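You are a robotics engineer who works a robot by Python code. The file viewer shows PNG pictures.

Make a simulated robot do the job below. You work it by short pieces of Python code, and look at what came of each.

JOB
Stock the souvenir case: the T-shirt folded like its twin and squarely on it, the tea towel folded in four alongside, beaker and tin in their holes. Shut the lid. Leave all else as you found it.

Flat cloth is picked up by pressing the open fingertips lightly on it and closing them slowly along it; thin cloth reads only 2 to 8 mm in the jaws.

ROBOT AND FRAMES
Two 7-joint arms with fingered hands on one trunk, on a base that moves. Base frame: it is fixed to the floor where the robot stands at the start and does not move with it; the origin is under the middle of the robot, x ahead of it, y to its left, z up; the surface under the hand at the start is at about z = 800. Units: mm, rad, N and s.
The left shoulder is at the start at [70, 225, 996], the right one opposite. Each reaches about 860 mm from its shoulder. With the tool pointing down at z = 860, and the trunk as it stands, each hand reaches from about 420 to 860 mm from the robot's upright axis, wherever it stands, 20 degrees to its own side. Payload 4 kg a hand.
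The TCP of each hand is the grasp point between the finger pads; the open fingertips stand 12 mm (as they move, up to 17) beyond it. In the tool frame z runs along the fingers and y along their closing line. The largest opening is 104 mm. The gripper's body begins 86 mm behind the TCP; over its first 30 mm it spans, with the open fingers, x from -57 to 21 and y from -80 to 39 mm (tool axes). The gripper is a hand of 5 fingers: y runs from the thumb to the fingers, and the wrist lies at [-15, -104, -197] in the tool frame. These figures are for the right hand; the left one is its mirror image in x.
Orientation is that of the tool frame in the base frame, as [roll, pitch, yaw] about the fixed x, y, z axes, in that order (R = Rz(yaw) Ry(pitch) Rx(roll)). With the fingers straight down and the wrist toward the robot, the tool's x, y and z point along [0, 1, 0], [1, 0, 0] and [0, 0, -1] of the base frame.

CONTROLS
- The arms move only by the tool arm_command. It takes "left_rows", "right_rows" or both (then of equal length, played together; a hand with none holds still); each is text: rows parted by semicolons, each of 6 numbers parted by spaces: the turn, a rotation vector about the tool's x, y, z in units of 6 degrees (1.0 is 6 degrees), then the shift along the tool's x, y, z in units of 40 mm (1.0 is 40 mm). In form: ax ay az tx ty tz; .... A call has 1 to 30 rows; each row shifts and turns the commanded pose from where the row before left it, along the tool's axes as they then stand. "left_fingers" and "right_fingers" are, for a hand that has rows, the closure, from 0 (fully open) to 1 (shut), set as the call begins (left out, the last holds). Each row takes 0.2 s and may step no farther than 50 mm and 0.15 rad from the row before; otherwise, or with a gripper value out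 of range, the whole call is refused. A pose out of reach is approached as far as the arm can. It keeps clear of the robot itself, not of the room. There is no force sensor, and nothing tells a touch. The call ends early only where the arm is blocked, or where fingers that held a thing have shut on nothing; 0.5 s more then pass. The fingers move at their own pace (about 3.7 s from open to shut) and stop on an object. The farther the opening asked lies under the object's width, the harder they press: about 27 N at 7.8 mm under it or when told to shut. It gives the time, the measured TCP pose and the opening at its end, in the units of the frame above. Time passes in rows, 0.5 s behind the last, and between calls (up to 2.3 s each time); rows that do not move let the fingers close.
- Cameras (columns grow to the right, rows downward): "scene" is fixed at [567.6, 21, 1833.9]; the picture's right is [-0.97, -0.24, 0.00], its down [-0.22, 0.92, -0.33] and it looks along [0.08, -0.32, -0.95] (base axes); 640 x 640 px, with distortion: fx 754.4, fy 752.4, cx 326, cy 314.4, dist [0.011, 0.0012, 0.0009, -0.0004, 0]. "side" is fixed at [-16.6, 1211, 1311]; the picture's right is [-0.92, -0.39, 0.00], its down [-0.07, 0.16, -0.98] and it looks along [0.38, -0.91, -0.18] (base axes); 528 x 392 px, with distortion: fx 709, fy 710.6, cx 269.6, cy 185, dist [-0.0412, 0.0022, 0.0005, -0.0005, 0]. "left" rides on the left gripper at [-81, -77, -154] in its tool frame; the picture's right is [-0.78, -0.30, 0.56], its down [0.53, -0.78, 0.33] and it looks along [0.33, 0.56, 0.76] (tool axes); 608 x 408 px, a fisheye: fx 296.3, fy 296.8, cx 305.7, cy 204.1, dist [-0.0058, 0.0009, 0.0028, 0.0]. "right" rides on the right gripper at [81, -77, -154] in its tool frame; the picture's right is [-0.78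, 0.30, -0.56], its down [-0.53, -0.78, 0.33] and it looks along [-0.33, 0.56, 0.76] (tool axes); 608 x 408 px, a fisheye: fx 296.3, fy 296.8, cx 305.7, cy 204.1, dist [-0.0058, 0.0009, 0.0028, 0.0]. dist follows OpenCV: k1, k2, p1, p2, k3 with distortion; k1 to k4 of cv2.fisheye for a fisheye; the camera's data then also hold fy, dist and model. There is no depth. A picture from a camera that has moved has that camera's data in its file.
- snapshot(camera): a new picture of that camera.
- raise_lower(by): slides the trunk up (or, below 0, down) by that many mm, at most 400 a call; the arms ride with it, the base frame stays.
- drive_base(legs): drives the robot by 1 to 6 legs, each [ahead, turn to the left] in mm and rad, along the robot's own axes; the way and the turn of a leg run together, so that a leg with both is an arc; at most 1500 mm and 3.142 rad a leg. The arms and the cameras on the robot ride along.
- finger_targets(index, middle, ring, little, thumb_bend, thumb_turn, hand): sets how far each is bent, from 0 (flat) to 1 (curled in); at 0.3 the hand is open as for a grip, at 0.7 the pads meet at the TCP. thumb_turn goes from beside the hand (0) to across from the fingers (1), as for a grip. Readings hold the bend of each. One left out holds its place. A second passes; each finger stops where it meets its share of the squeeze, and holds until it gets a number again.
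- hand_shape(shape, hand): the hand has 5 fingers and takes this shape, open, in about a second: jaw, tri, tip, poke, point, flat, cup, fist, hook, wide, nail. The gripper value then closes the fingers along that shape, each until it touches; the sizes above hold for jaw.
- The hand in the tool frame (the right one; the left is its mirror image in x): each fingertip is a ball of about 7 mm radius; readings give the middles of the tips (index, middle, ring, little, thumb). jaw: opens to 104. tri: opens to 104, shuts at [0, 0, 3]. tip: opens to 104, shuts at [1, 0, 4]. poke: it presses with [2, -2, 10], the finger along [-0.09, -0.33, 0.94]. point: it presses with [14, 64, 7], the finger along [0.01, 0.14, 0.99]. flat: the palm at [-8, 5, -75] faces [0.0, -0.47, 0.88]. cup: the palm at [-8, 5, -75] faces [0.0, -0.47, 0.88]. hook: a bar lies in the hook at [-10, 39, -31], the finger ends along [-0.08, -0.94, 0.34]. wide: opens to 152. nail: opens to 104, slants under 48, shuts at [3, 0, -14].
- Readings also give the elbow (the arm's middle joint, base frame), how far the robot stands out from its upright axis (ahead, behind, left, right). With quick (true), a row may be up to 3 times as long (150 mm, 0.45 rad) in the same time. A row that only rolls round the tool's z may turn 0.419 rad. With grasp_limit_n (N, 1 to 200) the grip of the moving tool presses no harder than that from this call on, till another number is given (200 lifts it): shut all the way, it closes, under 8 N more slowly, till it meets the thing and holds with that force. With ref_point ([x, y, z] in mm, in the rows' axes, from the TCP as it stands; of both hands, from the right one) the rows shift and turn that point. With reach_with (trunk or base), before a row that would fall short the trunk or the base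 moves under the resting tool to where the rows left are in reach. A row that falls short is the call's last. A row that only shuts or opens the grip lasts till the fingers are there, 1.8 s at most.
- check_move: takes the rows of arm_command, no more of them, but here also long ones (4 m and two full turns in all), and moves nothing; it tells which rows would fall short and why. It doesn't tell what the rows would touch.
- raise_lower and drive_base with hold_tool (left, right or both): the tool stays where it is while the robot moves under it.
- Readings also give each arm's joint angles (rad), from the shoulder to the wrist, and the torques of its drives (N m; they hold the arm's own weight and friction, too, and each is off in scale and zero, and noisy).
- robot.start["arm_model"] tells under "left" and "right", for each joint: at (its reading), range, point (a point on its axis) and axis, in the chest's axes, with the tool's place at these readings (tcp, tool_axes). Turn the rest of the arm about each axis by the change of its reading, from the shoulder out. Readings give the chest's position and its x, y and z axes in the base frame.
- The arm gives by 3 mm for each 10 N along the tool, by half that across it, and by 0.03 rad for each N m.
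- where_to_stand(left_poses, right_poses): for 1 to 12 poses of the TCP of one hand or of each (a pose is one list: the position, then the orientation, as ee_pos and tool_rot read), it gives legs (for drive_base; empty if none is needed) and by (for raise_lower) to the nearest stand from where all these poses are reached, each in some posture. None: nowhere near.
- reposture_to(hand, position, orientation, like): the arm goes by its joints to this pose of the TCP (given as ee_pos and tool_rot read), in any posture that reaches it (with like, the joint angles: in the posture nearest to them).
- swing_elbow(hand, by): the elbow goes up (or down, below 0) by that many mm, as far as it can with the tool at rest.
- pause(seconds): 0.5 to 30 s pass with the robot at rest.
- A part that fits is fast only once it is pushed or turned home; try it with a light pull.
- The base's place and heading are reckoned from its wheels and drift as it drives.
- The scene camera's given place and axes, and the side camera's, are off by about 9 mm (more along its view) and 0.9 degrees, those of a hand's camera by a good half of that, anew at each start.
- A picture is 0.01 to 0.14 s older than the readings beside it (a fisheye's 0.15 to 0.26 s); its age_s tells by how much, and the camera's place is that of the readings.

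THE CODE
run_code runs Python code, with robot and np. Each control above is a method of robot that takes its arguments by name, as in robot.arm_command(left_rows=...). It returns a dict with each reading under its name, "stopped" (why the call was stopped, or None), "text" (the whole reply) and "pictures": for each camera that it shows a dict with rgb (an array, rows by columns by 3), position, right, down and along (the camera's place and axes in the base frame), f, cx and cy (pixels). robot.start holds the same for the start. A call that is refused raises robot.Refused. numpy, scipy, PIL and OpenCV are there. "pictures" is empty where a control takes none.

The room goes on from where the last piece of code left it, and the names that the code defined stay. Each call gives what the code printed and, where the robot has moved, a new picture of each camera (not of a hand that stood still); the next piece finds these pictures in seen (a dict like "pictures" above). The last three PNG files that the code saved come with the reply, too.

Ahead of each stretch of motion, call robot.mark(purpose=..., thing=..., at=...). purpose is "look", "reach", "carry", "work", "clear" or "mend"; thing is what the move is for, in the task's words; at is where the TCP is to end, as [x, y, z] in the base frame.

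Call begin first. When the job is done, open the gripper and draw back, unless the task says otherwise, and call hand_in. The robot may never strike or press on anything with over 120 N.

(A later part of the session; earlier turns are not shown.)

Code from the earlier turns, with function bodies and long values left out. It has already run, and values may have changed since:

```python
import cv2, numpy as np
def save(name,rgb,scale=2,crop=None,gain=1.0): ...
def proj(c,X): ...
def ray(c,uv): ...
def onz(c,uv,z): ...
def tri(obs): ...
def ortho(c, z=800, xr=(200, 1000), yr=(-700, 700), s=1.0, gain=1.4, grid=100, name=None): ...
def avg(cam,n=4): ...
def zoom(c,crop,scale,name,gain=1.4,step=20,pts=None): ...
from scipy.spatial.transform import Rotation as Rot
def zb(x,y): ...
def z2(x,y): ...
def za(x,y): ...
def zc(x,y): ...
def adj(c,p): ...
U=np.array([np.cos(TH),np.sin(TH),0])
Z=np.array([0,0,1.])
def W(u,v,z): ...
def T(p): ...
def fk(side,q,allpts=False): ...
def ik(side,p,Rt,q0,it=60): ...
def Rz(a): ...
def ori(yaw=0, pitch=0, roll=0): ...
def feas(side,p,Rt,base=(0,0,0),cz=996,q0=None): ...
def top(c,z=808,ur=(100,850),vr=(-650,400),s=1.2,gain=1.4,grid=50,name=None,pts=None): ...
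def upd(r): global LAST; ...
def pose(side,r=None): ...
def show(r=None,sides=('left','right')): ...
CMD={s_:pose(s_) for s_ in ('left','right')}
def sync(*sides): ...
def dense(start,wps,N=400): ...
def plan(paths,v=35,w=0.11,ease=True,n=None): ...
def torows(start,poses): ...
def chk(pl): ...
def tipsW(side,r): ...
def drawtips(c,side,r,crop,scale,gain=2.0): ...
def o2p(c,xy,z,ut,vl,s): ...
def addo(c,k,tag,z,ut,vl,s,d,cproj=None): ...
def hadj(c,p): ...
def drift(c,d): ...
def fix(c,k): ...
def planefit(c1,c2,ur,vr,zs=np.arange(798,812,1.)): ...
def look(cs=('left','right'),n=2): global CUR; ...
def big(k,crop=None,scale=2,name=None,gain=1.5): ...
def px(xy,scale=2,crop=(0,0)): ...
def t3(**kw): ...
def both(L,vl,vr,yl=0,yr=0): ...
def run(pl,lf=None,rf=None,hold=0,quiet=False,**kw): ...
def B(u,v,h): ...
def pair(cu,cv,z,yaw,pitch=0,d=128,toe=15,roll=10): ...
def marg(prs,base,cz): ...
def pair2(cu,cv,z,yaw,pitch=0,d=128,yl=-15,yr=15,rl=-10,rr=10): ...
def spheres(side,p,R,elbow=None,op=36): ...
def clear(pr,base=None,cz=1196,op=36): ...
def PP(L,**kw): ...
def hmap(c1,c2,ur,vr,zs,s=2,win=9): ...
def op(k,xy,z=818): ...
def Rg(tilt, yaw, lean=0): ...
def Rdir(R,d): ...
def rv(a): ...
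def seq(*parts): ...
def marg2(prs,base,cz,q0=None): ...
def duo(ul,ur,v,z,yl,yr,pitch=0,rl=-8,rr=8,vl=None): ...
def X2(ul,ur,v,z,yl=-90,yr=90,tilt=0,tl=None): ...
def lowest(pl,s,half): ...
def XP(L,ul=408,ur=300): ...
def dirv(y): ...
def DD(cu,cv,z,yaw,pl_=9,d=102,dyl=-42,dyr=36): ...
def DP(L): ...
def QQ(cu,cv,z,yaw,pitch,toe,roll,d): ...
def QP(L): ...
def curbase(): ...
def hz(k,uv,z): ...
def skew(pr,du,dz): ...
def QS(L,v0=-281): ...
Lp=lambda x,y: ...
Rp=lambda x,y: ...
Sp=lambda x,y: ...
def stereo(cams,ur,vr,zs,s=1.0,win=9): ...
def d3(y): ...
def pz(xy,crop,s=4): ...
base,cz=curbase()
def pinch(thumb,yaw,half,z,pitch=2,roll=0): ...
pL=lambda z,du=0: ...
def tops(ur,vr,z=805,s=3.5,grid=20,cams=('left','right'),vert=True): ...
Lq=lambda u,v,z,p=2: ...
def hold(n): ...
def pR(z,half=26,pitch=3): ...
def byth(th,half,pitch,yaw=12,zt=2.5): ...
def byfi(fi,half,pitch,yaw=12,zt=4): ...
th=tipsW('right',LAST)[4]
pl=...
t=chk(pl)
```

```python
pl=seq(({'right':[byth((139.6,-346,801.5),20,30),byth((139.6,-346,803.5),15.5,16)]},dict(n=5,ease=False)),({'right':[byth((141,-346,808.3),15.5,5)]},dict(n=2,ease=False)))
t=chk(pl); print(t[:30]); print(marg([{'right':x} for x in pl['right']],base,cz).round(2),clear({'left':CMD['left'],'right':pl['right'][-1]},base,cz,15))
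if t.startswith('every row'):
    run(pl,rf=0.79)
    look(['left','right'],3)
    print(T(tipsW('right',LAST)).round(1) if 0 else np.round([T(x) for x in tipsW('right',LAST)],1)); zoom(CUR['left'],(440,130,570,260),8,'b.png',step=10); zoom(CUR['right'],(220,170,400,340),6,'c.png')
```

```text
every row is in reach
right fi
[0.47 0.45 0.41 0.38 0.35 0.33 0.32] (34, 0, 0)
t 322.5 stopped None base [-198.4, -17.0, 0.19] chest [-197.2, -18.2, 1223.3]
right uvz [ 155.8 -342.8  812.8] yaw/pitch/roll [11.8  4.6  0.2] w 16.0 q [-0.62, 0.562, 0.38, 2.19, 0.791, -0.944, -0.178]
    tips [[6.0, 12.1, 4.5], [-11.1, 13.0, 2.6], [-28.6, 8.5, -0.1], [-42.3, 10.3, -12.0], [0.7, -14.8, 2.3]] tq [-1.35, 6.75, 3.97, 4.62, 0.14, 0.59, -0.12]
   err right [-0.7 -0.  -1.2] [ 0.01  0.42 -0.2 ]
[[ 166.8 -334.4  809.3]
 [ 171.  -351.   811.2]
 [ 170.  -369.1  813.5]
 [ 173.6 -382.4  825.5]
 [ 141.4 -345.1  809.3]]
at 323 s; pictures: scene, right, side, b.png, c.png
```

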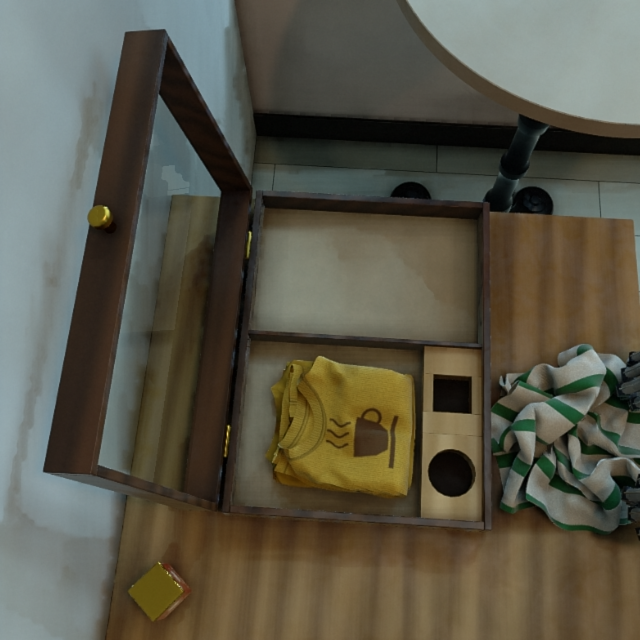

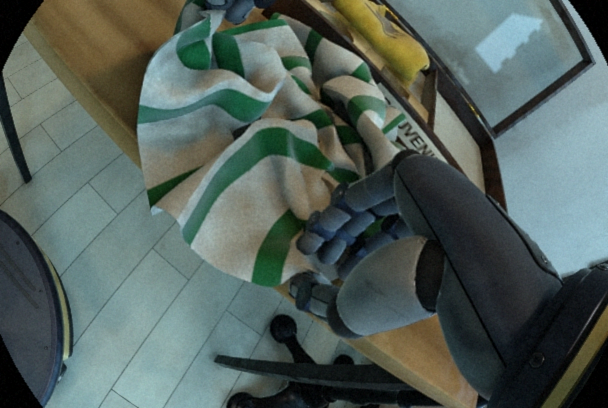

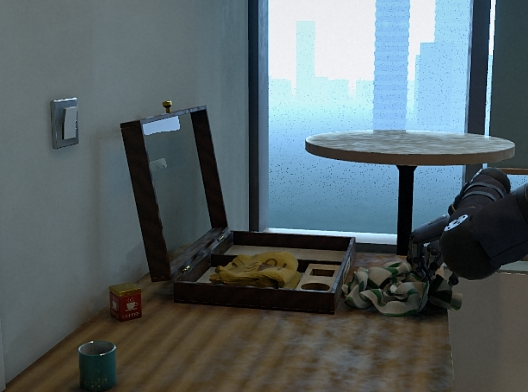

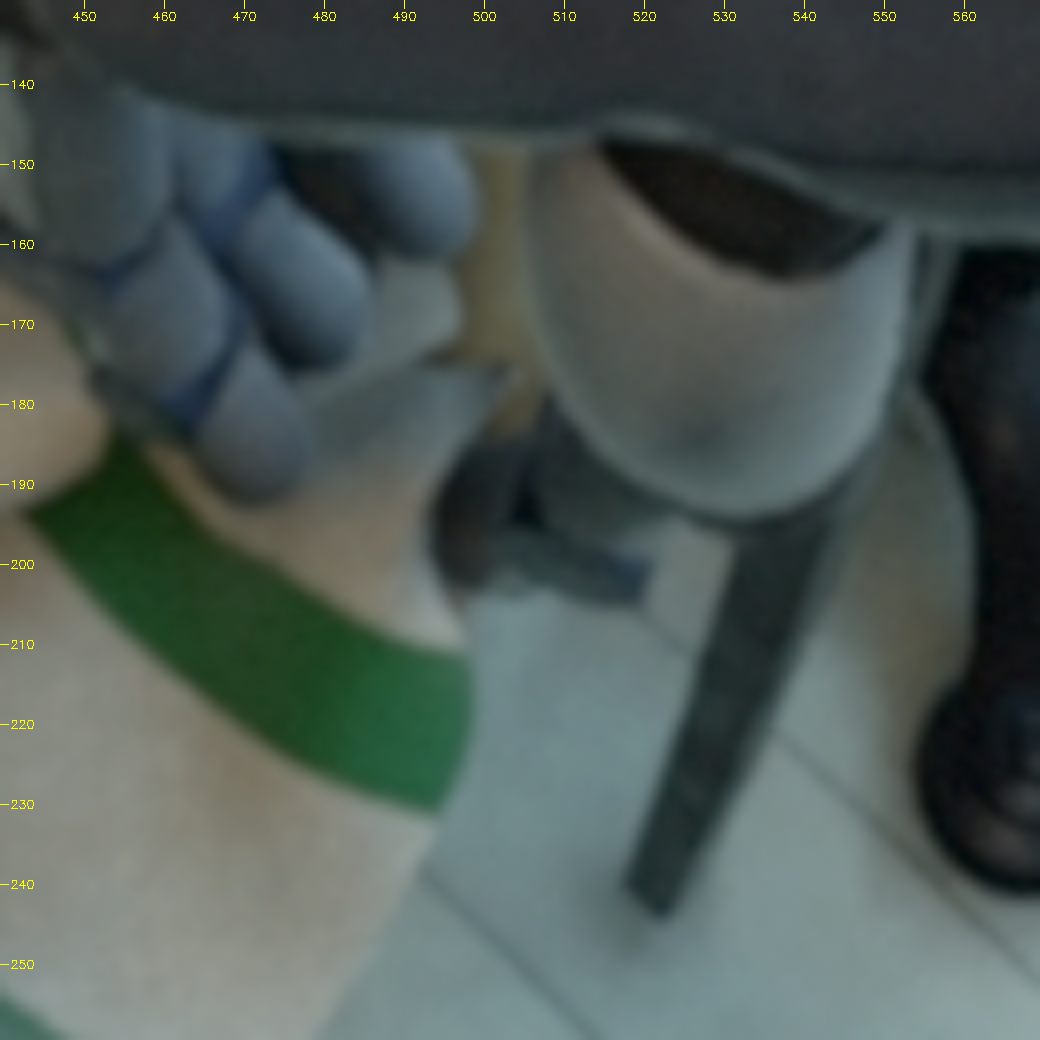

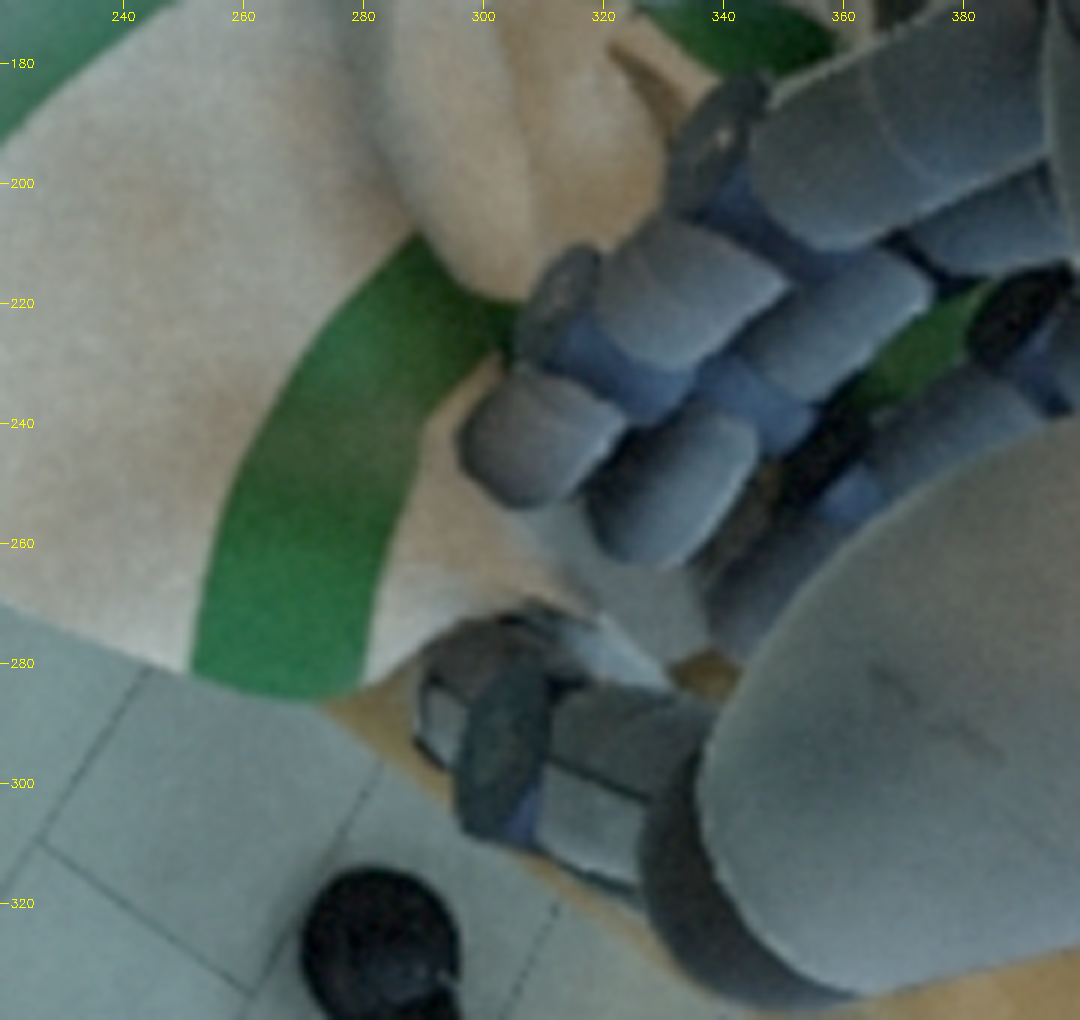

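```python
p,R=CMD['right']
try: run({'right':[(p-1.0*Z,R)]*5},rf=1)
except RuntimeError as e: print(e)
robot.mark(purpose='work',thing='tea towel',at=list(map(float,W(168,-362,884))))
pl=plan({'right':[(W(157,-344,835),ori(14,5)),(W(168,-362,884),ori(22,5))]},n=6)
t=chk(pl); print(t[:30],[clear({'left':CMD['left'],'right':x},base,cz,8)[0] for x in pl['right']])
if t.startswith('every row'):
    run(pl,rf=1)
    look(['left','right'])
    big('left',name='b.png'); big('right',name='c.png')
```

```text
t 324.1 stopped None base [-198.4, -17.0, 0.19] chest [-197.6, -18.2, 1223.3]
right uvz [ 155.7 -343.1  812.1] yaw/pitch/roll [11.9  4.7  0.2] w 6.5 q [-0.621, 0.562, 0.379, 2.187, 0.792, -0.941, -0.182]
    tips [[3.2, 9.3, 3.7], [-10.8, 7.2, 1.5], [-28.4, 5.5, 1.5], [-42.8, 7.5, -12.7], [-0.8, -4.0, -0.4]] tq [-1.24, 6.43, 3.64, 4.46, 0.02, 0.37, -0.05]
   err right [-0.8 -0.3 -0.9] [ 0.03  0.37 -0.09]
every row is in reach
right fi [29, 20, 13, 12, 16, 20]
t 326.2 stopped None base [-198.4, -17.0, 0.19] chest [-197.3, -18.5, 1223.3]
right uvz [ 167.  -362.3  882.2] yaw/pitch/roll [21.9  4.6  0.1] w 0.0 q [-0.634, 0.773, 0.546, 2.211, 1.122, -1.044, -0.29]
    tips [[6.1, 6.0, 4.8], [-10.4, 8.3, 5.9], [-28.1, 0.4, 0.5], [-42.2, 1.4, -12.0], [-3.5, -2.2, 1.4]] tq [0.57, 8.05, 5.34, 4.32, 0.08, 0.92, -0.01]
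   err right [-1.  -0.3 -1.8] [-0.11  0.38 -0.12]
at 327 s; pictures: scene, right, side, b.png, c.png
```

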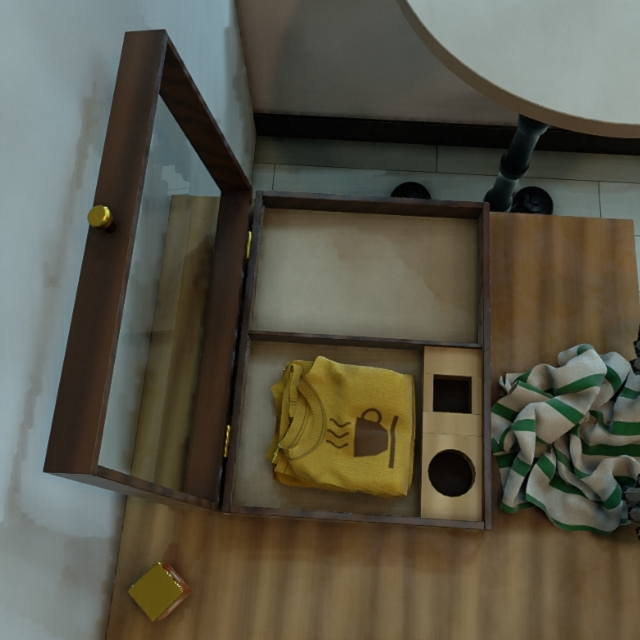

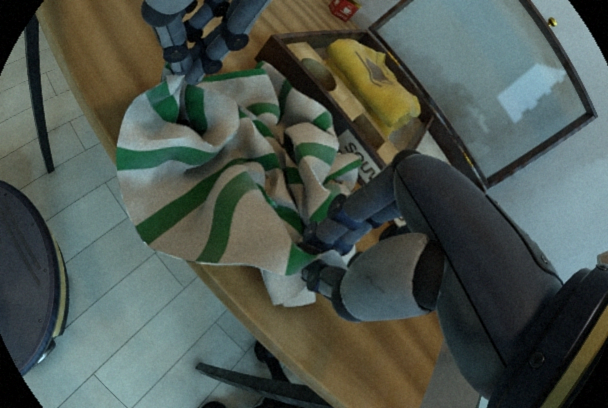

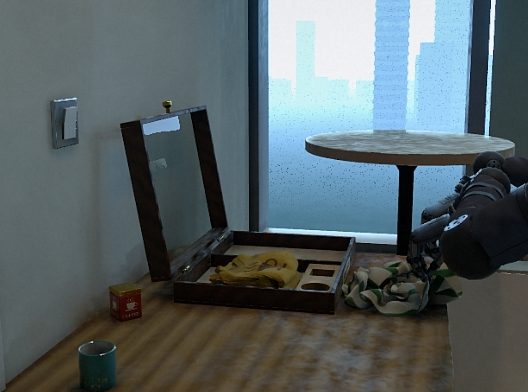

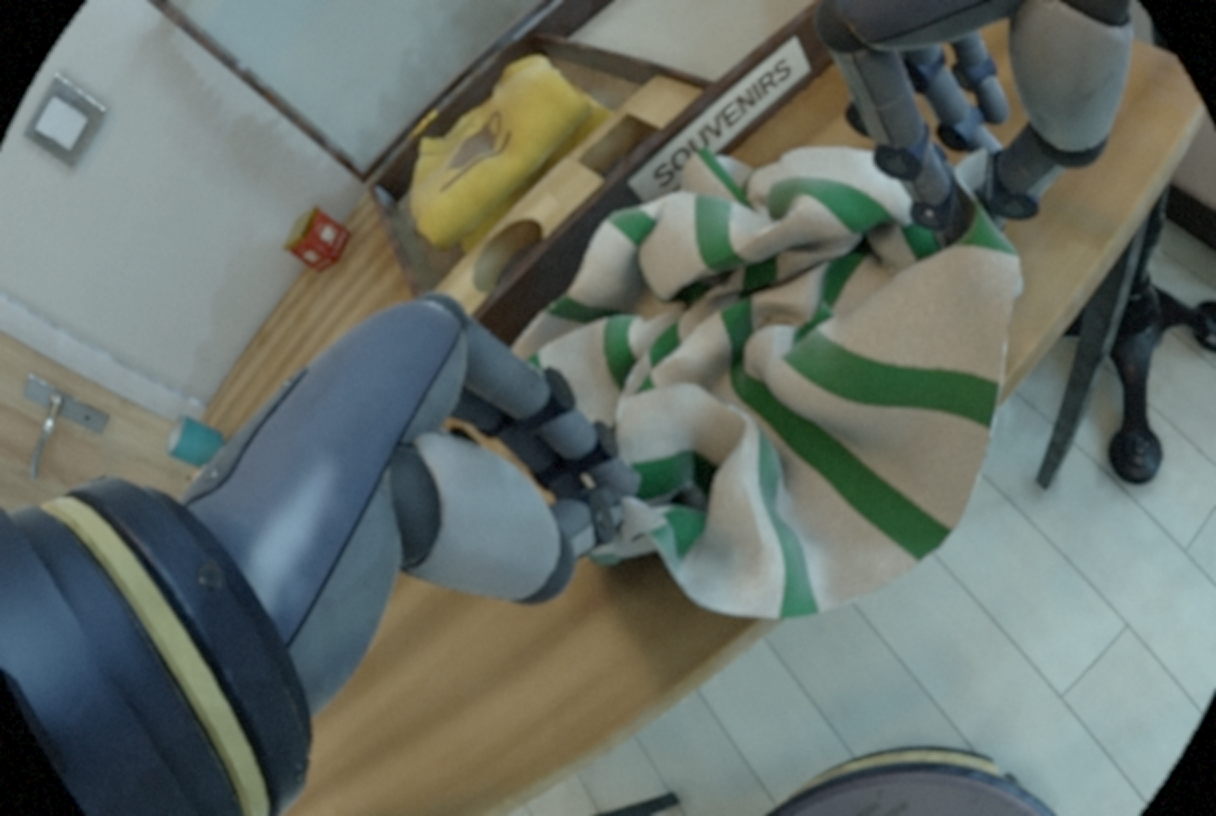

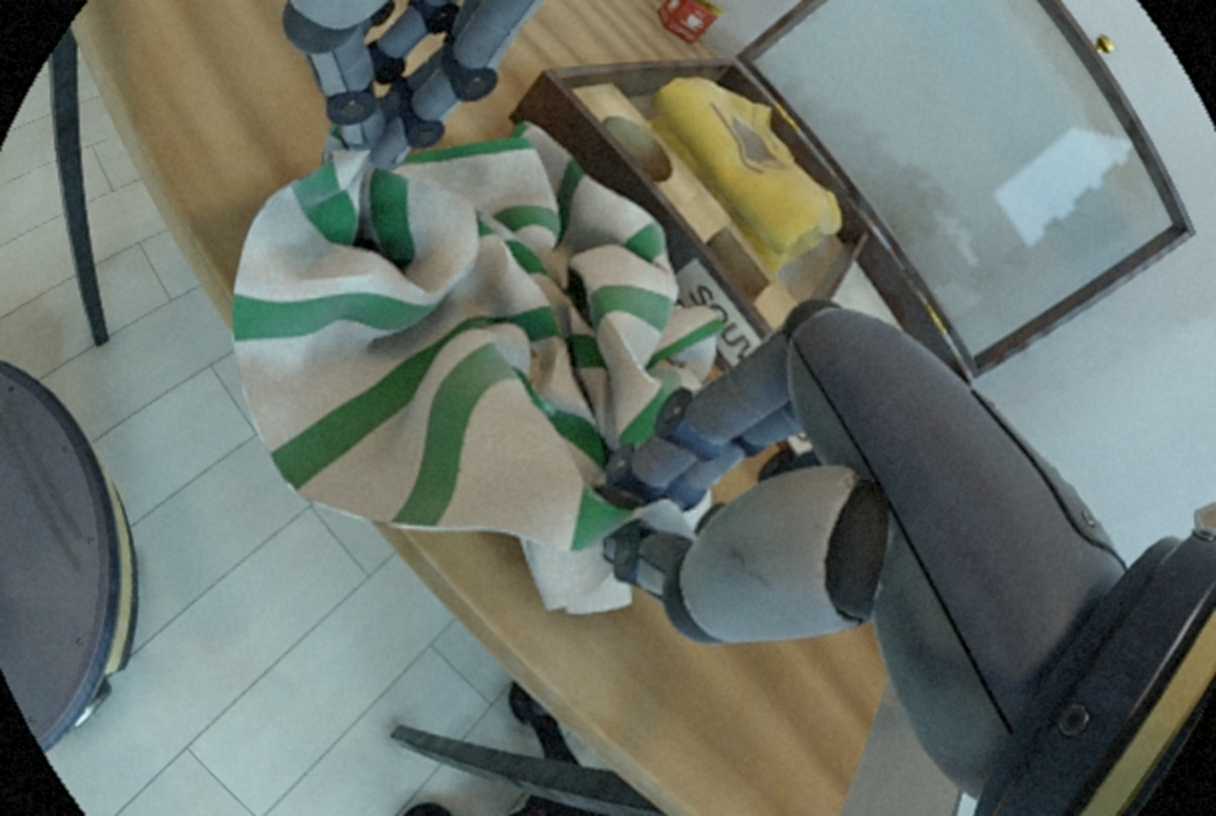

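```python
look(['scene','side','right','left'],2)
# round table: fit rim seen by scene camera against side camera
sc=[(399,2),(415,38),(440,68),(480,98),(520,115),(570,129),(630,137)]
sd=[(305,144),(318,152),(350,159),(400,163),(450,163),(500,158),(515,150)]
for z in (900,1000,1050,1100,1150):
    A=np.array([hz('scene',p,z)[:2] for p in sc]); Bm=np.array([hz('side',p,z)[:2] for p in sd])
    M=np.c_[2*A,np.ones(len(A))]; s_=np.linalg.lstsq(M,(A**2).sum(1),rcond=None)[0]; r=np.sqrt(s_[2]+s_[0]**2+s_[1]**2)
    print(z,s_[:2].round(0),round(r),(np.linalg.norm(Bm-s_[:2],axis=1)-r).round(0))
```

```text
900 [  217. -1017.] 314 [932. 639. 401. 279. 327. 567. 863.]
1000 [ 255. -915.] 280 [ 269.   71. -104. -267. -141.   62.  253.]
1050 [ 274. -865.] 263 [ 20. -19.   2.  23.  32.  43.  69.]
1100 [ 293. -814.] 246 [113. 219. 297. 333. 329. 279. 190.]
1150 [ 312. -764.] 229 [439. 541. 612. 643. 637. 585. 493.]
at 327 s; pictures: none, as the robot has not moved
```

```python
def CP(v,z,ul=625,ur=425,yl=-88,yr=-55,tilt=0):
    Rt=Rot.from_rotvec(U*np.radians(tilt)).as_matrix()
    return {'left':(W(ul,v,z),Rt@ori(yl,0)),'right':(W(ur,v,z),Rt@ori(yr,0))}
prs=[CP(-430,1130,tilt=-20),CP(-500,1030,tilt=-20),CP(-575,970,tilt=-20),CP(-500,930),CP(-440,830)]
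res=[]
for bu in (-60,-20,20):
  for bv in (-100,-180,-260):
    for h in (-20,-35,-50):
      for c in (1120,1220):
        m=marg2(prs,B(bu,bv,h),c); res.append((round(m.min(),2),bu,bv,h,c,m.round(2)))
res.sort(key=lambda x:-x[0])
for r in res[:10]: print(r)
print([clear(p)[0] for p in prs])
```

```text
(np.float64(0.39), 20, -100, -35, 1220, array([0.99, 0.39, 0.79, 0.39, 0.4 , 0.43, 0.51, 0.54, 0.67, 0.51]))
(np.float64(0.37), 20, -100, -35, 1120, array([0.96, 0.37, 0.78, 0.42, 0.46, 0.44, 0.54, 0.53, 0.76, 0.49]))
(np.float64(0.34), 20, -180, -35, 1120, array([0.9 , 0.34, 1.04, 0.41, 0.8 , 0.41, 0.86, 0.51, 1.02, 0.45]))
(np.float64(0.31), 20, -180, -35, 1220, array([0.93, 0.31, 1.05, 0.37, 0.78, 0.36, 0.84, 0.48, 0.95, 0.42]))
(np.float64(0.3), -20, -180, -35, 1120, array([0.87, 0.3 , 0.98, 0.4 , 0.72, 0.42, 0.79, 0.52, 0.96, 0.47]))
(np.float64(0.3), 20, -100, -50, 1120, array([1.  , 0.3 , 1.13, 0.41, 1.01, 0.53, 0.98, 0.55, 1.14, 0.44]))
(np.float64(0.29), -20, -260, -20, 1220, array([0.84, 0.29, 0.74, 0.33, 0.44, 0.29, 0.52, 0.41, 0.63, 0.35]))
(np.float64(0.28), 20, -100, -50, 1220, array([0.93, 0.28, 1.08, 0.4 , 0.98, 0.53, 1.04, 0.55, 1.15, 0.43]))
(np.float64(0.27), -20, -180, -35, 1220, array([0.87, 0.27, 0.99, 0.37, 0.68, 0.39, 0.76, 0.5 , 0.87, 0.46]))
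(np.float64(0.27), 20, -260, -20, 1220, array([0.86, 0.31, 0.83, 0.34, 0.56, 0.27, 0.63, 0.37, 0.74, 0.3 ]))
[47, 47, 47, 47, 47]
at 327 s; pictures: none, as the robot has not moved
```

```python
base,cz=curbase(); print(T(np.array([base[0],base[1],0])),base[2]-10.5,cz)
def F1(c,psi,s,z,pitch,d=255,toe=14):
    q=np.array(c)+s*dirv(psi); return QQ(q[0],q[1],z,psi,pitch,toe,0,d)
def G2(c,psi,t,z,pitch=0,d=195,yl=0,yr=33):
    q=np.array(c)+t*dirv(psi-90); return pair2(q[0],q[1],z,psi-90,pitch,d=d,yl=yl,yr=yr,rl=0,rr=0)
for fw in (0,60):
  b=B(-198+fw,19,0.4)
  for psi,c in [(0,(330,20)),(15,(320,40)),(25,(330,50)),(35,(340,60))]:
    a=[F1(c,psi,150,1290,35),F1(c,psi,20,1130,30),F1(c,psi,-150,980,25),F1(c,psi,0,900,0),F1(c,psi,100,825,-10)]
    g=[G2(c,psi,125,812),G2(c,psi,20,1120,20)]
    print(fw,psi,marg2(a,b,cz).round(2),marg2(g,b,cz).round(2))
```

```text
[-198.17577759   19.44019483    0.        ] 0.386198107485642 1223.3
0 0 [ 0.82  0.81  0.23  0.22 -1.37 -1.43  0.54  0.53  0.91  0.93] [-0.36  0.19  0.69  0.18]
0 15 [ 0.62  0.96  0.09  0.35 -1.01 -0.78  0.38  0.67  0.88  0.77] [0.29 0.26 0.94 0.26]
0 25 [ 0.48  0.89  0.1   0.52 -0.14  0.08  0.35  0.85  0.86  0.6 ] [0.36 0.39 1.03 0.34]
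0 35 [0.35 0.76 0.15 0.72 0.04 0.3  0.35 0.97 0.79 0.19] [0.44 0.55 0.94 0.38]
60 0 [ 0.59  0.58  0.03  0.02 -2.46 -2.49  0.33  0.32  0.94  0.92] [0.31 0.11 0.85 0.16]
60 15 [ 0.42  0.72 -0.62  0.14 -0.89 -2.34  0.18  0.45  0.71  0.91] [0.53 0.16 0.87 0.23]
60 25 [ 0.37  0.89 -0.48  0.3  -0.58 -0.82  0.16  0.61  0.63  0.77] [0.59 0.28 0.77 0.3 ]
60 35 [ 0.29  0.89 -0.13  0.48 -0.64  0.1   0.17  0.79  0.57  0.62] [0.66 0.43 0.68 0.36]
at 327 s; pictures: none, as the robot has not moved
```

```python
b=base
for psi,c in [(20,(390,40)),(25,(400,45)),(30,(390,55)),(30,(420,55)),(35,(400,60))]:
  for pt in (10,25):
    a=[F1(c,psi,150,1290,35),F1(c,psi,20,1130,30),F1(c,psi,-150,980,pt),F1(c,psi,0,900,0),F1(c,psi,100,825,-10)]
    g=[G2(c,psi,125,812),G2(c,psi,20,1120,20)]
    print(psi,c,pt,marg2(a,b,cz).round(2),marg2(g,b,cz).round(2))
```

```text
20 (390, 40) 10 [ 0.67  0.81  0.32  0.69  0.06  0.28  0.59  1.01  0.94 -0.09] [-0.94  0.43 -7.11  0.31]
20 (390, 40) 25 [ 0.67  0.81  0.32  0.69  0.04  0.19  0.59  0.99  0.91 -0.09] [-0.94  0.43 -7.11  0.31]
25 (400, 45) 10 [ 0.59  0.72  0.34  0.81  0.12  0.4   0.6   0.94  0.93 -0.58] [-1.09  0.52  0.84  0.34]
25 (400, 45) 25 [ 0.59  0.72  0.34  0.81  0.12  0.31  0.6   0.94  0.91 -0.58] [-1.09  0.52  0.84  0.34]
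30 (390, 55) 10 [ 0.49  0.67  0.3   0.85  0.13  0.45  0.53  0.91  0.91 -0.58] [-0.82  0.57  0.95  0.36]
30 (390, 55) 25 [ 0.49  0.67  0.3   0.85  0.15  0.37  0.53  0.91  0.9  -0.58] [-0.82  0.57  0.95  0.36]
30 (420, 55) 10 [ 0.54  0.53  0.33  0.99  0.21  0.57  0.64  0.83  0.93 -1.08] [-1.31  0.63  0.85  0.36]
30 (420, 55) 25 [ 0.54  0.53  0.33  0.99  0.18  0.48  0.64  0.83  0.91 -1.09] [-1.31  0.63  0.85  0.36]
35 (400, 60) 10 [ 0.43  0.53  0.3   0.99  0.22  0.59  0.55  0.82  0.9  -0.97] [-0.9   0.66  0.98  0.38]
35 (400, 60) 25 [ 0.43  0.53  0.3   0.99  0.17  0.51  0.55  0.83  0.89 -0.97] [-0.9   0.66  0.98  0.38]
at 327 s; pictures: none, as the robot has not moved
```

```python
res=[]
for psi in (25,30,35):
 for cu in (345,360,375):
  for cv in (35,55):
   for czz in (1160,1223):
    c=(cu,cv)
    a=[F1(c,psi,150,1290,35),F1(c,psi,20,1130,25),F1(c,psi,-135,990,15),F1(c,psi,0,900,0),F1(c,psi,100,825,-5)]
    g=[G2(c,psi,125,812),G2(c,psi,20,1120,20)]
    m=np.r_[marg2(a,b,czz),marg2(g,b,czz)]; res.append((round(float(m.min()),2),psi,c,czz,m.round(2)))
res.sort(key=lambda x:-x[0])
for r in res[:8]: print(r)
```

```text
(0.17, 35, (345, 35), 1223, array([0.35, 0.8 , 0.23, 0.78, 0.17, 0.4 , 0.4 , 1.01, 0.76, 0.49, 0.29,
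       0.59, 0.97, 0.38]))
(0.17, 35, (360, 35), 1160, array([0.37, 0.67, 0.33, 0.9 , 0.17, 0.43, 0.38, 1.  , 0.72, 0.51, 0.34,
       0.54, 1.01, 0.38]))
(0.14, 35, (345, 35), 1160, array([0.36, 0.72, 0.29, 0.83, 0.14, 0.37, 0.33, 1.  , 0.68, 0.58, 0.44,
       0.52, 1.02, 0.37]))
(0.11, 35, (345, 55), 1223, array([0.35, 0.76, 0.2 , 0.79, 0.11, 0.39, 0.37, 0.97, 0.77, 0.43, 0.38,
       0.56, 0.96, 0.38]))
(0.11, 35, (360, 55), 1160, array([0.38, 0.62, 0.3 , 0.9 , 0.11, 0.42, 0.36, 0.96, 0.73, 0.45, 0.42,
       0.52, 1.05, 0.38]))
(0.09, 30, (360, 35), 1160, array([0.44, 0.73, 0.31, 0.81, 0.09, 0.33, 0.39, 1.  , 0.78, 0.59, 0.22,
       0.47, 0.96, 0.35]))
(0.08, 35, (345, 55), 1160, array([0.36, 0.68, 0.25, 0.83, 0.08, 0.36, 0.31, 0.99, 0.67, 0.53, 0.5 ,
       0.5 , 1.01, 0.37]))
(0.06, 30, (345, 35), 1160, array([0.42, 0.78, 0.27, 0.75, 0.06, 0.28, 0.34, 0.92, 0.72, 0.65, 0.39,
       0.45, 1.  , 0.35]))
at 327 s; pictures: none, as the robot has not moved
```

```python
robot.mark(purpose='work',thing='tea towel',at=list(map(float,W(290,-130,1130))))
def asp(prs): return {s:[p[s] for p in prs] for s in ('left','right')}
prs=[QQ(205,-280,960,2,8,18,0,180),QQ(255,-235,1060,8,16,16,0,200),QQ(295,-165,1150,15,24,14,0,208)]
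pl=plan(asp(prs),v=32)
t=chk(pl); print(t[:200],len(pl['left']),[clear({'left':a,'right':b_},base,cz,8)[0] for a,b_ in zip(pl['left'],pl['right'])])
if t.startswith('every row'):
    run(pl)
    look(['left','right'])
    big('left',name='b.png'); big('right',name='c.png')
```

```text
every row is in reach
left fingertips at the last pose, as now bent (base frame): [[286.0, -18.0, 1149.0], [281.0, -3.0, 1151.0], [272.0, 12.0, 1153.0], [266.0, 26.0, 1166.0], [275.0, -14.0, 1151.0]]
 13 [18, 15, 17, 21, 27, 29, 31, 33, 35, 35, 35, 35, 34]
t 329.7 stopped None base [-198.4, -17.0, 0.19] chest [-197.5, -18.4, 1222.4]
left uvz [ 268.6  -63.9 1149.6] yaw/pitch/roll [-0.3 22.9  5.9] w 0.8 q [1.934, 0.003, -1.618, 1.958, 0.934, -1.843, 1.838]
    tips [[-5.9, 8.0, 4.1], [10.8, 6.3, 4.3], [27.0, 1.7, 0.9], [42.5, 3.1, -11.5], [1.8, 0.1, -0.8]] tq [14.95, 2.68, 5.67, -2.64, -1.05, -0.43, 0.11]
right uvz [ 323.3 -266.1 1146. ] yaw/pitch/roll [30.1 22.9 -5.7] w 0.0 q [0.586, 1.239, -0.197, 2.166, 1.267, -1.054, 0.195]
    tips [[7.3, 3.8, 3.3], [-11.7, 8.3, 5.0], [-28.1, 0.4, 0.5], [-42.2, 1.1, -12.1], [-3.5, -2.2, 1.4]] tq [8.33, 9.4, 6.96, 0.87, -0.25, 1.12, -0.03]
   err left [ 0.6  0.6 -0.4] [-0.28  0.3  -0.13]
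   err right [ 1.4 -0.6 -4. ] [0.08 0.51 0.03]
at 330 s; pictures: scene, right, left, side, b.png, c.png
```

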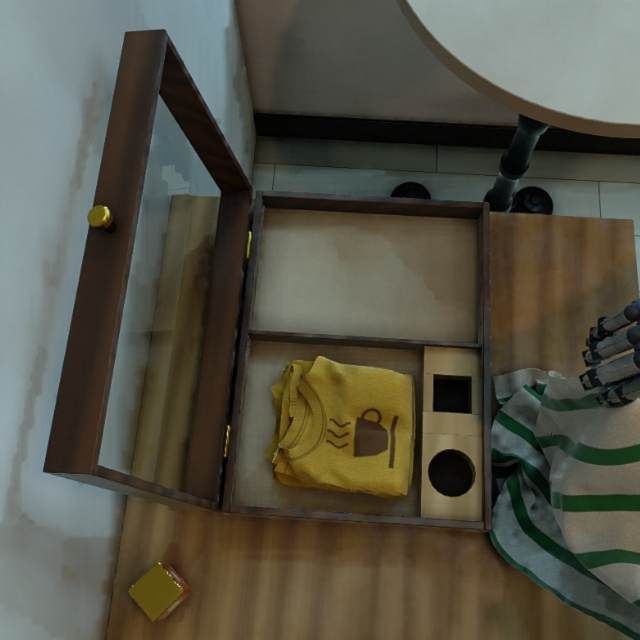

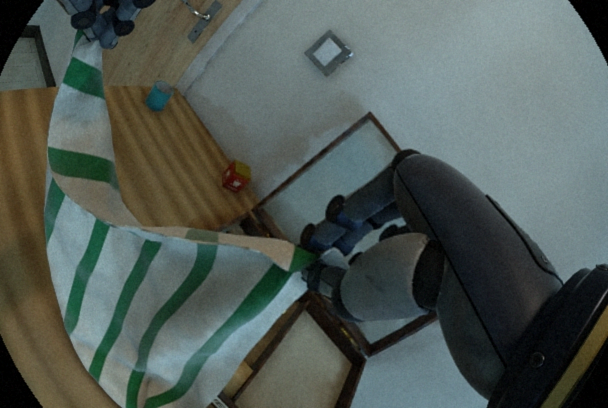

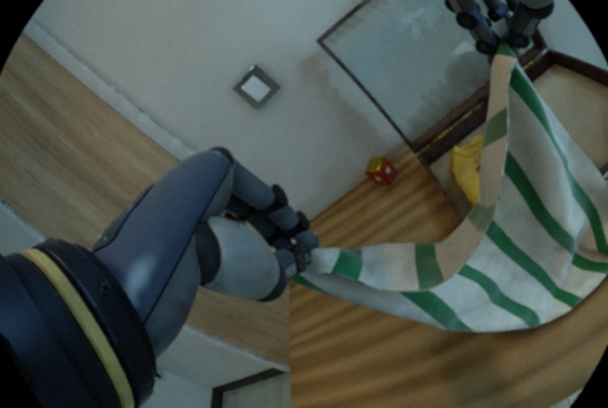

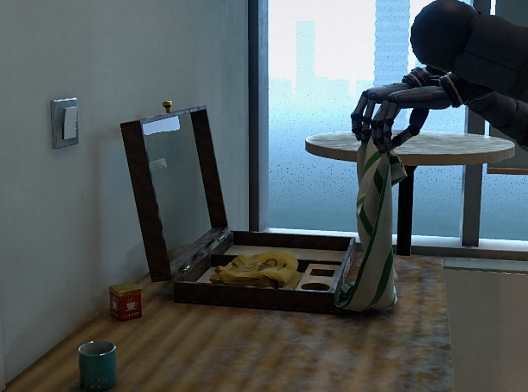

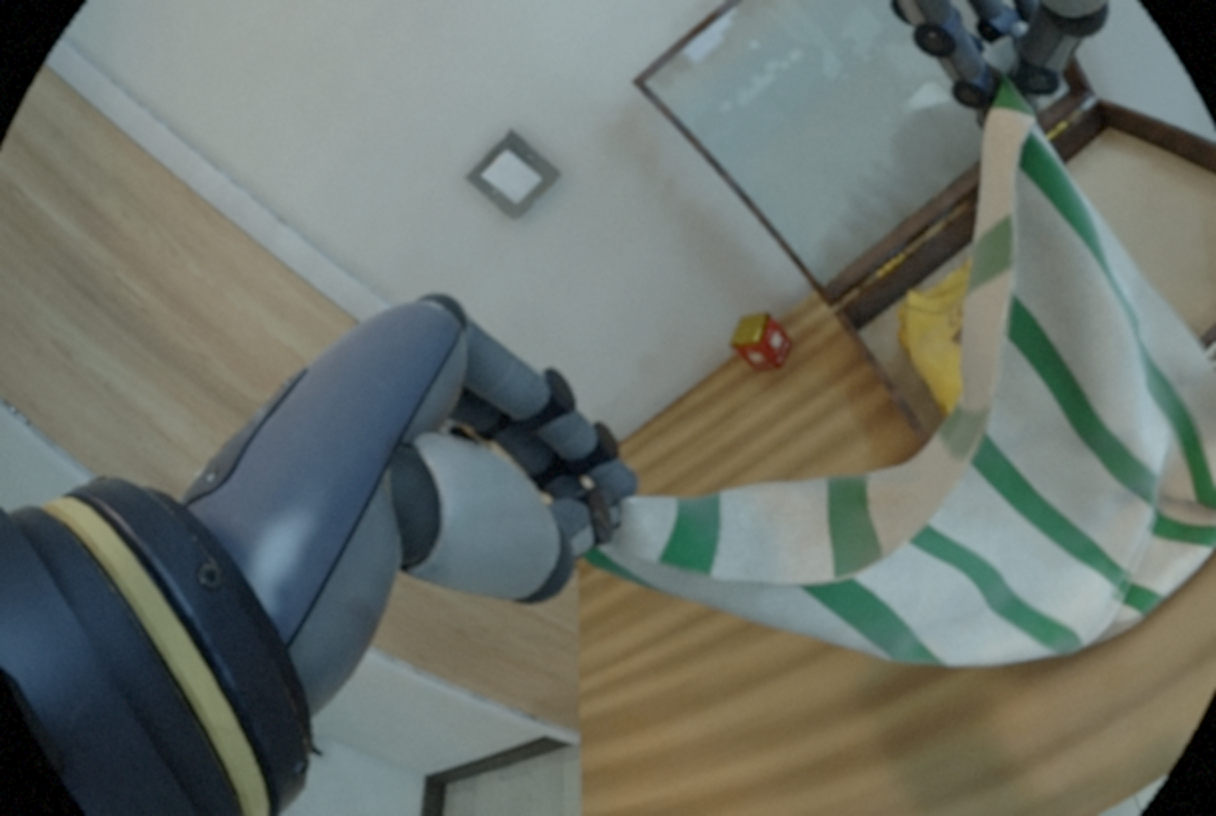

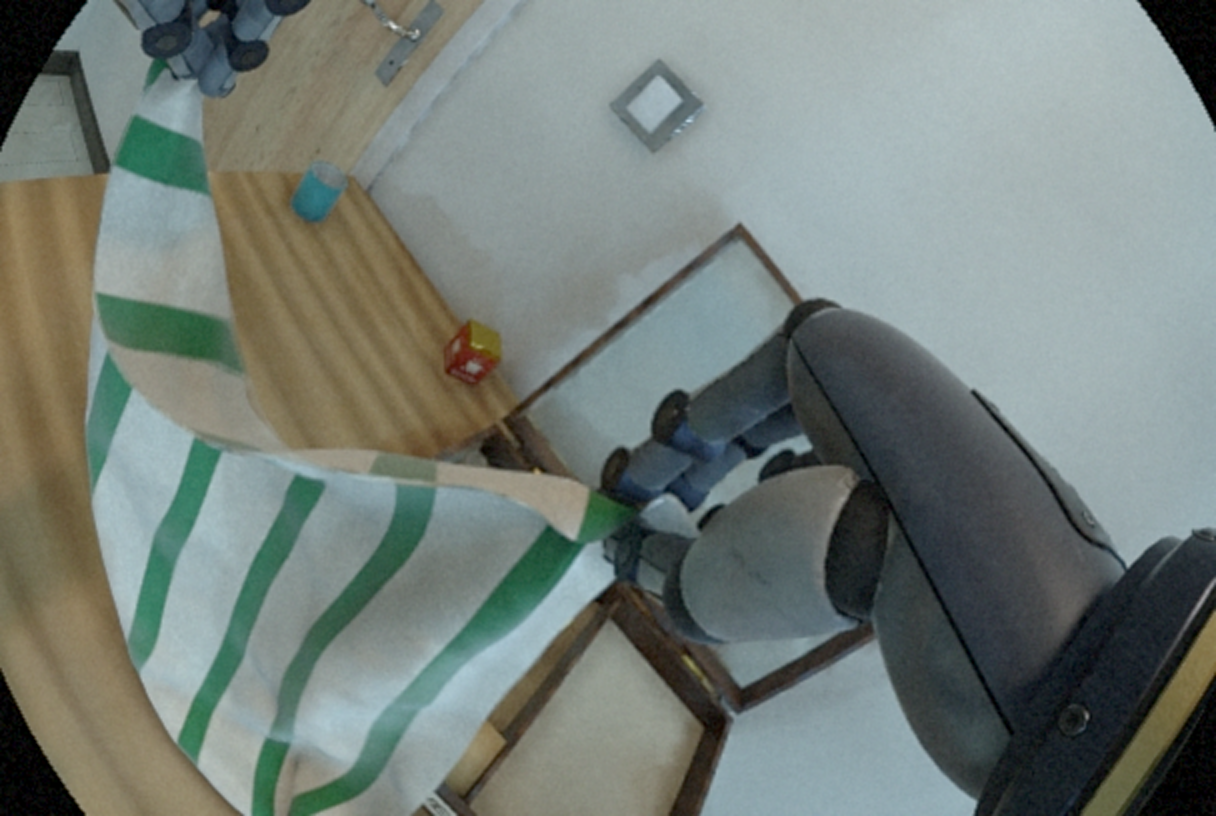

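```python
P={}
for nm,l,r in [('s2a',(660,562),(135,115)),('s2b',(712,573),(113,163)),('s3a',(834,583),(97,294)),('s3b',(880,558),(104,340)),('s5a',(1012,262),(372,478)),('s5b',(1012,215),(437,485)),('s6a',(1033,115),(577,540))]:
    X,e=tri([(CUR['left'],px(l)),(CUR['right'],px(r))]); P[nm]=X; print(nm,T(X).round(0),e)
k=list(P); print([round(float(np.linalg.norm(P[a]-P[b]))) for a,b in zip(k,k[1:])])
print(np.linalg.norm(P['s2a']-pose('left')[0]),np.linalg.norm(P['s6a']-pose('right')[0]))
zoom(CUR['left'],(260,210,380,320),8,'a.png'); zoom(CUR['right'],(40,0,150,100),8,'b.png'); zoom(CUR['right'],(260,210,380,320),8,'c.png')
```

```text
s2a [ 248.  -74. 1135.] [0.8, 0.8]
s2b [ 241.  -87. 1126.] [0.3, 0.3]
s3a [ 235. -113. 1096.] [0.3, 0.3]
s3b [ 233. -131. 1097.] [0.8, 0.8]
s5a [ 265. -214. 1135.] [0.2, 0.2]
s5b [ 275. -225. 1141.] [0.4, 0.4]
s6a [ 294. -257. 1152.] [0.1, 0.1]
[18, 40, 18, 97, 16, 39]
26.773179936879185 31.167822798734726
at 330 s; pictures: a.png, b.png, c.png
```

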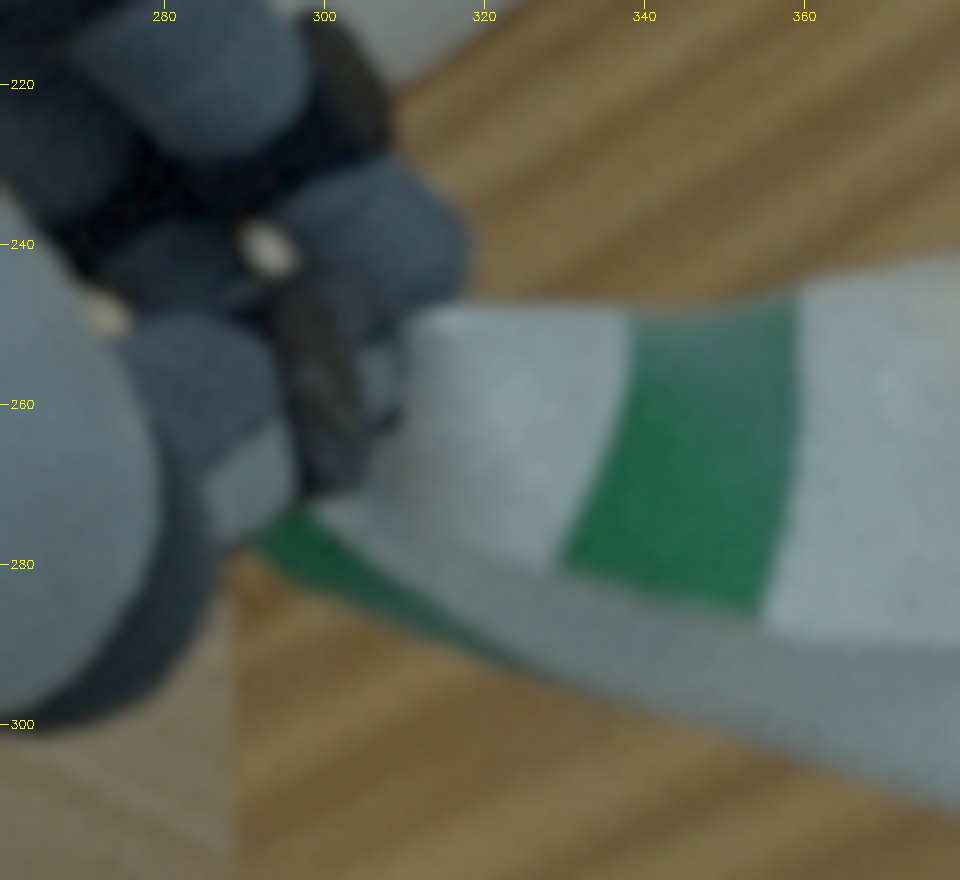

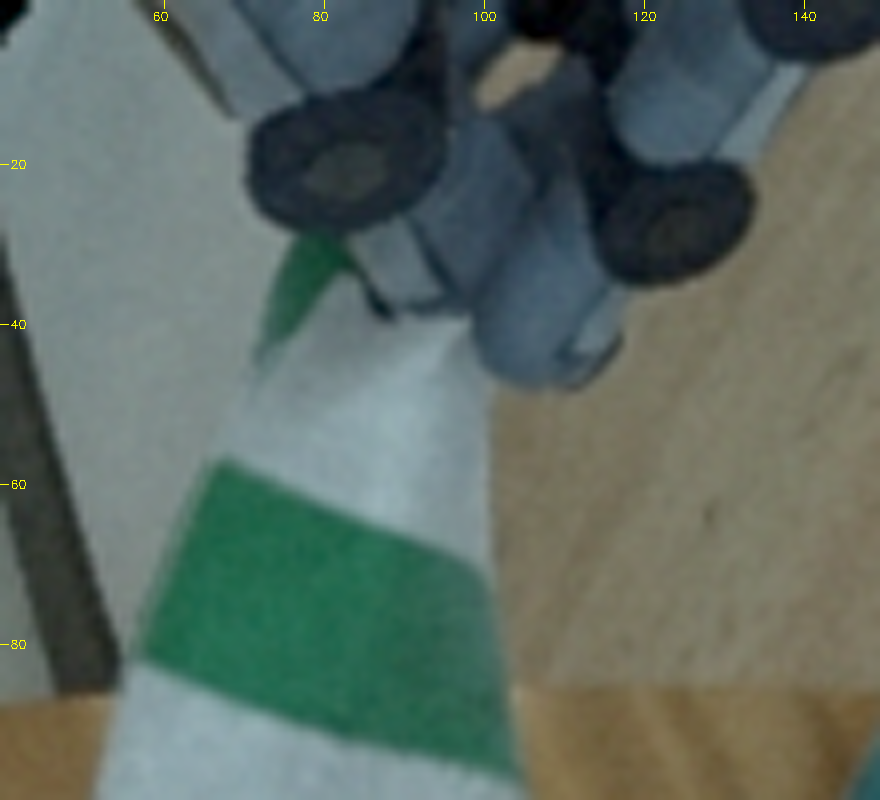

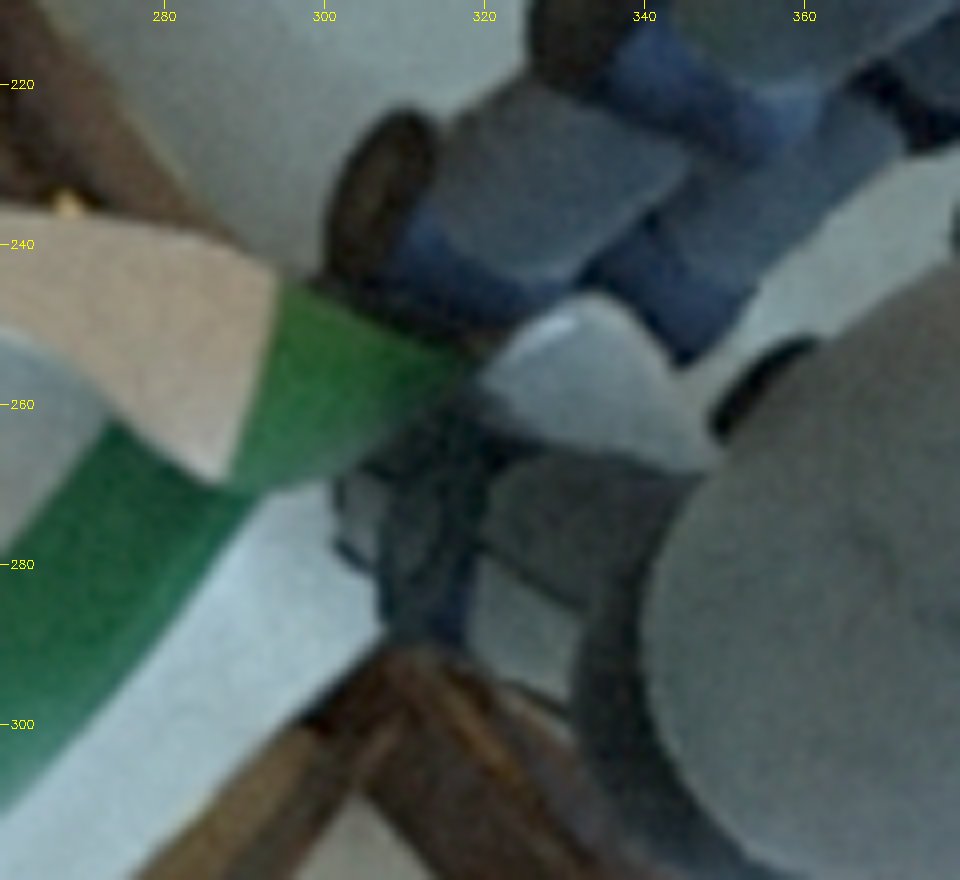

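```python
PSI=35; C0=np.array([355.,65.])
def F(s,z,pitch,d=258,toe=12,t=0):
    q=C0+s*dirv(PSI)+t*dirv(PSI+90); return QQ(q[0],q[1],z,PSI,pitch,toe,0,d)
prs=[QQ(305,-85,1255,19,30,14,0,240),QQ(345,35,1305,27,35,13,0,255),F(140,1310,35)]
robot.mark(purpose='work',thing='tea towel',at=list(map(float,prs[-1]['left'][0])))
pl=plan(asp(prs),v=30)
t=chk(pl); print(t[:200],len(pl['left']),marg([{'left':a,'right':b_} for a,b_ in zip(pl['left'],pl['right'])],base,cz).round(2))
if t.startswith('every row'):
    run(pl)
    look(['left','right','side'])
    big('side',name='a.png'); big('left',name='b.png'); big('right',name='c.png')
```

```text
every row is in reach
left fingertips at the last pose, as now bent (base frame): [[355.0, 319.0, 1308.0], [345.0, 333.0, 1311.0], [331.0, 342.0, 1313.0], [318.0, 351.0, 1325.0], [344.0, 321.0, 1309.0 19 [0.36 0.35 0.4  0.36 0.44 0.37 0.43 0.39 0.42 0.41 0.4  0.43 0.39 0.46
 0.37 0.5  0.35 0.54 0.34 0.6  0.32 0.65 0.31 0.71 0.31 0.79 0.32 0.88
 0.33 0.93 0.34 0.85 0.36 0.77 0.37 0.7  0.38 0.67]
t 335.6 stopped None base [-198.4, -17.0, 0.19] chest [-197.3, -18.2, 1222.6]
left uvz [ 398.   251.8 1308.1] yaw/pitch/roll [20.  33.8  8.5] w 0.0 q [2.323, 0.695, -1.881, 1.908, 0.92, -1.592, 1.438]
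    tips [[-5.8, 7.3, 4.3], [11.5, 7.4, 4.7], [26.4, 1.3, 0.4], [42.5, 3.1, -11.5], [1.6, 1.5, -1.3]] tq [13.84, -2.55, 5.19, -3.97, -1.24, -0.16, 0.29]
right uvz [ 546.    39.4 1304.8] yaw/pitch/roll [49.1 33.9 -7.6] w 0.0 q [1.525, 0.15, -0.695, 1.037, 1.082, -1.016, -0.195]
    tips [[6.2, 4.0, 4.6], [-10.7, 8.1, 5.0], [-28.1, 0.4, 0.5], [-42.2, 1.1, -12.1], [-4.2, -2.3, 1.0]] tq [19.64, 0.15, 4.71, 3.74, -0.02, 1.3, 0.01]
   err left [ 2.4  0.8 -1.9] [-0.03  0.39 -0.33]
   err right [ 2.3 -0.3 -5.2] [ 0.08  0.61 -0.05]
at 337 s; pictures: scene, right, left, side, a.png, b.png, c.png
```

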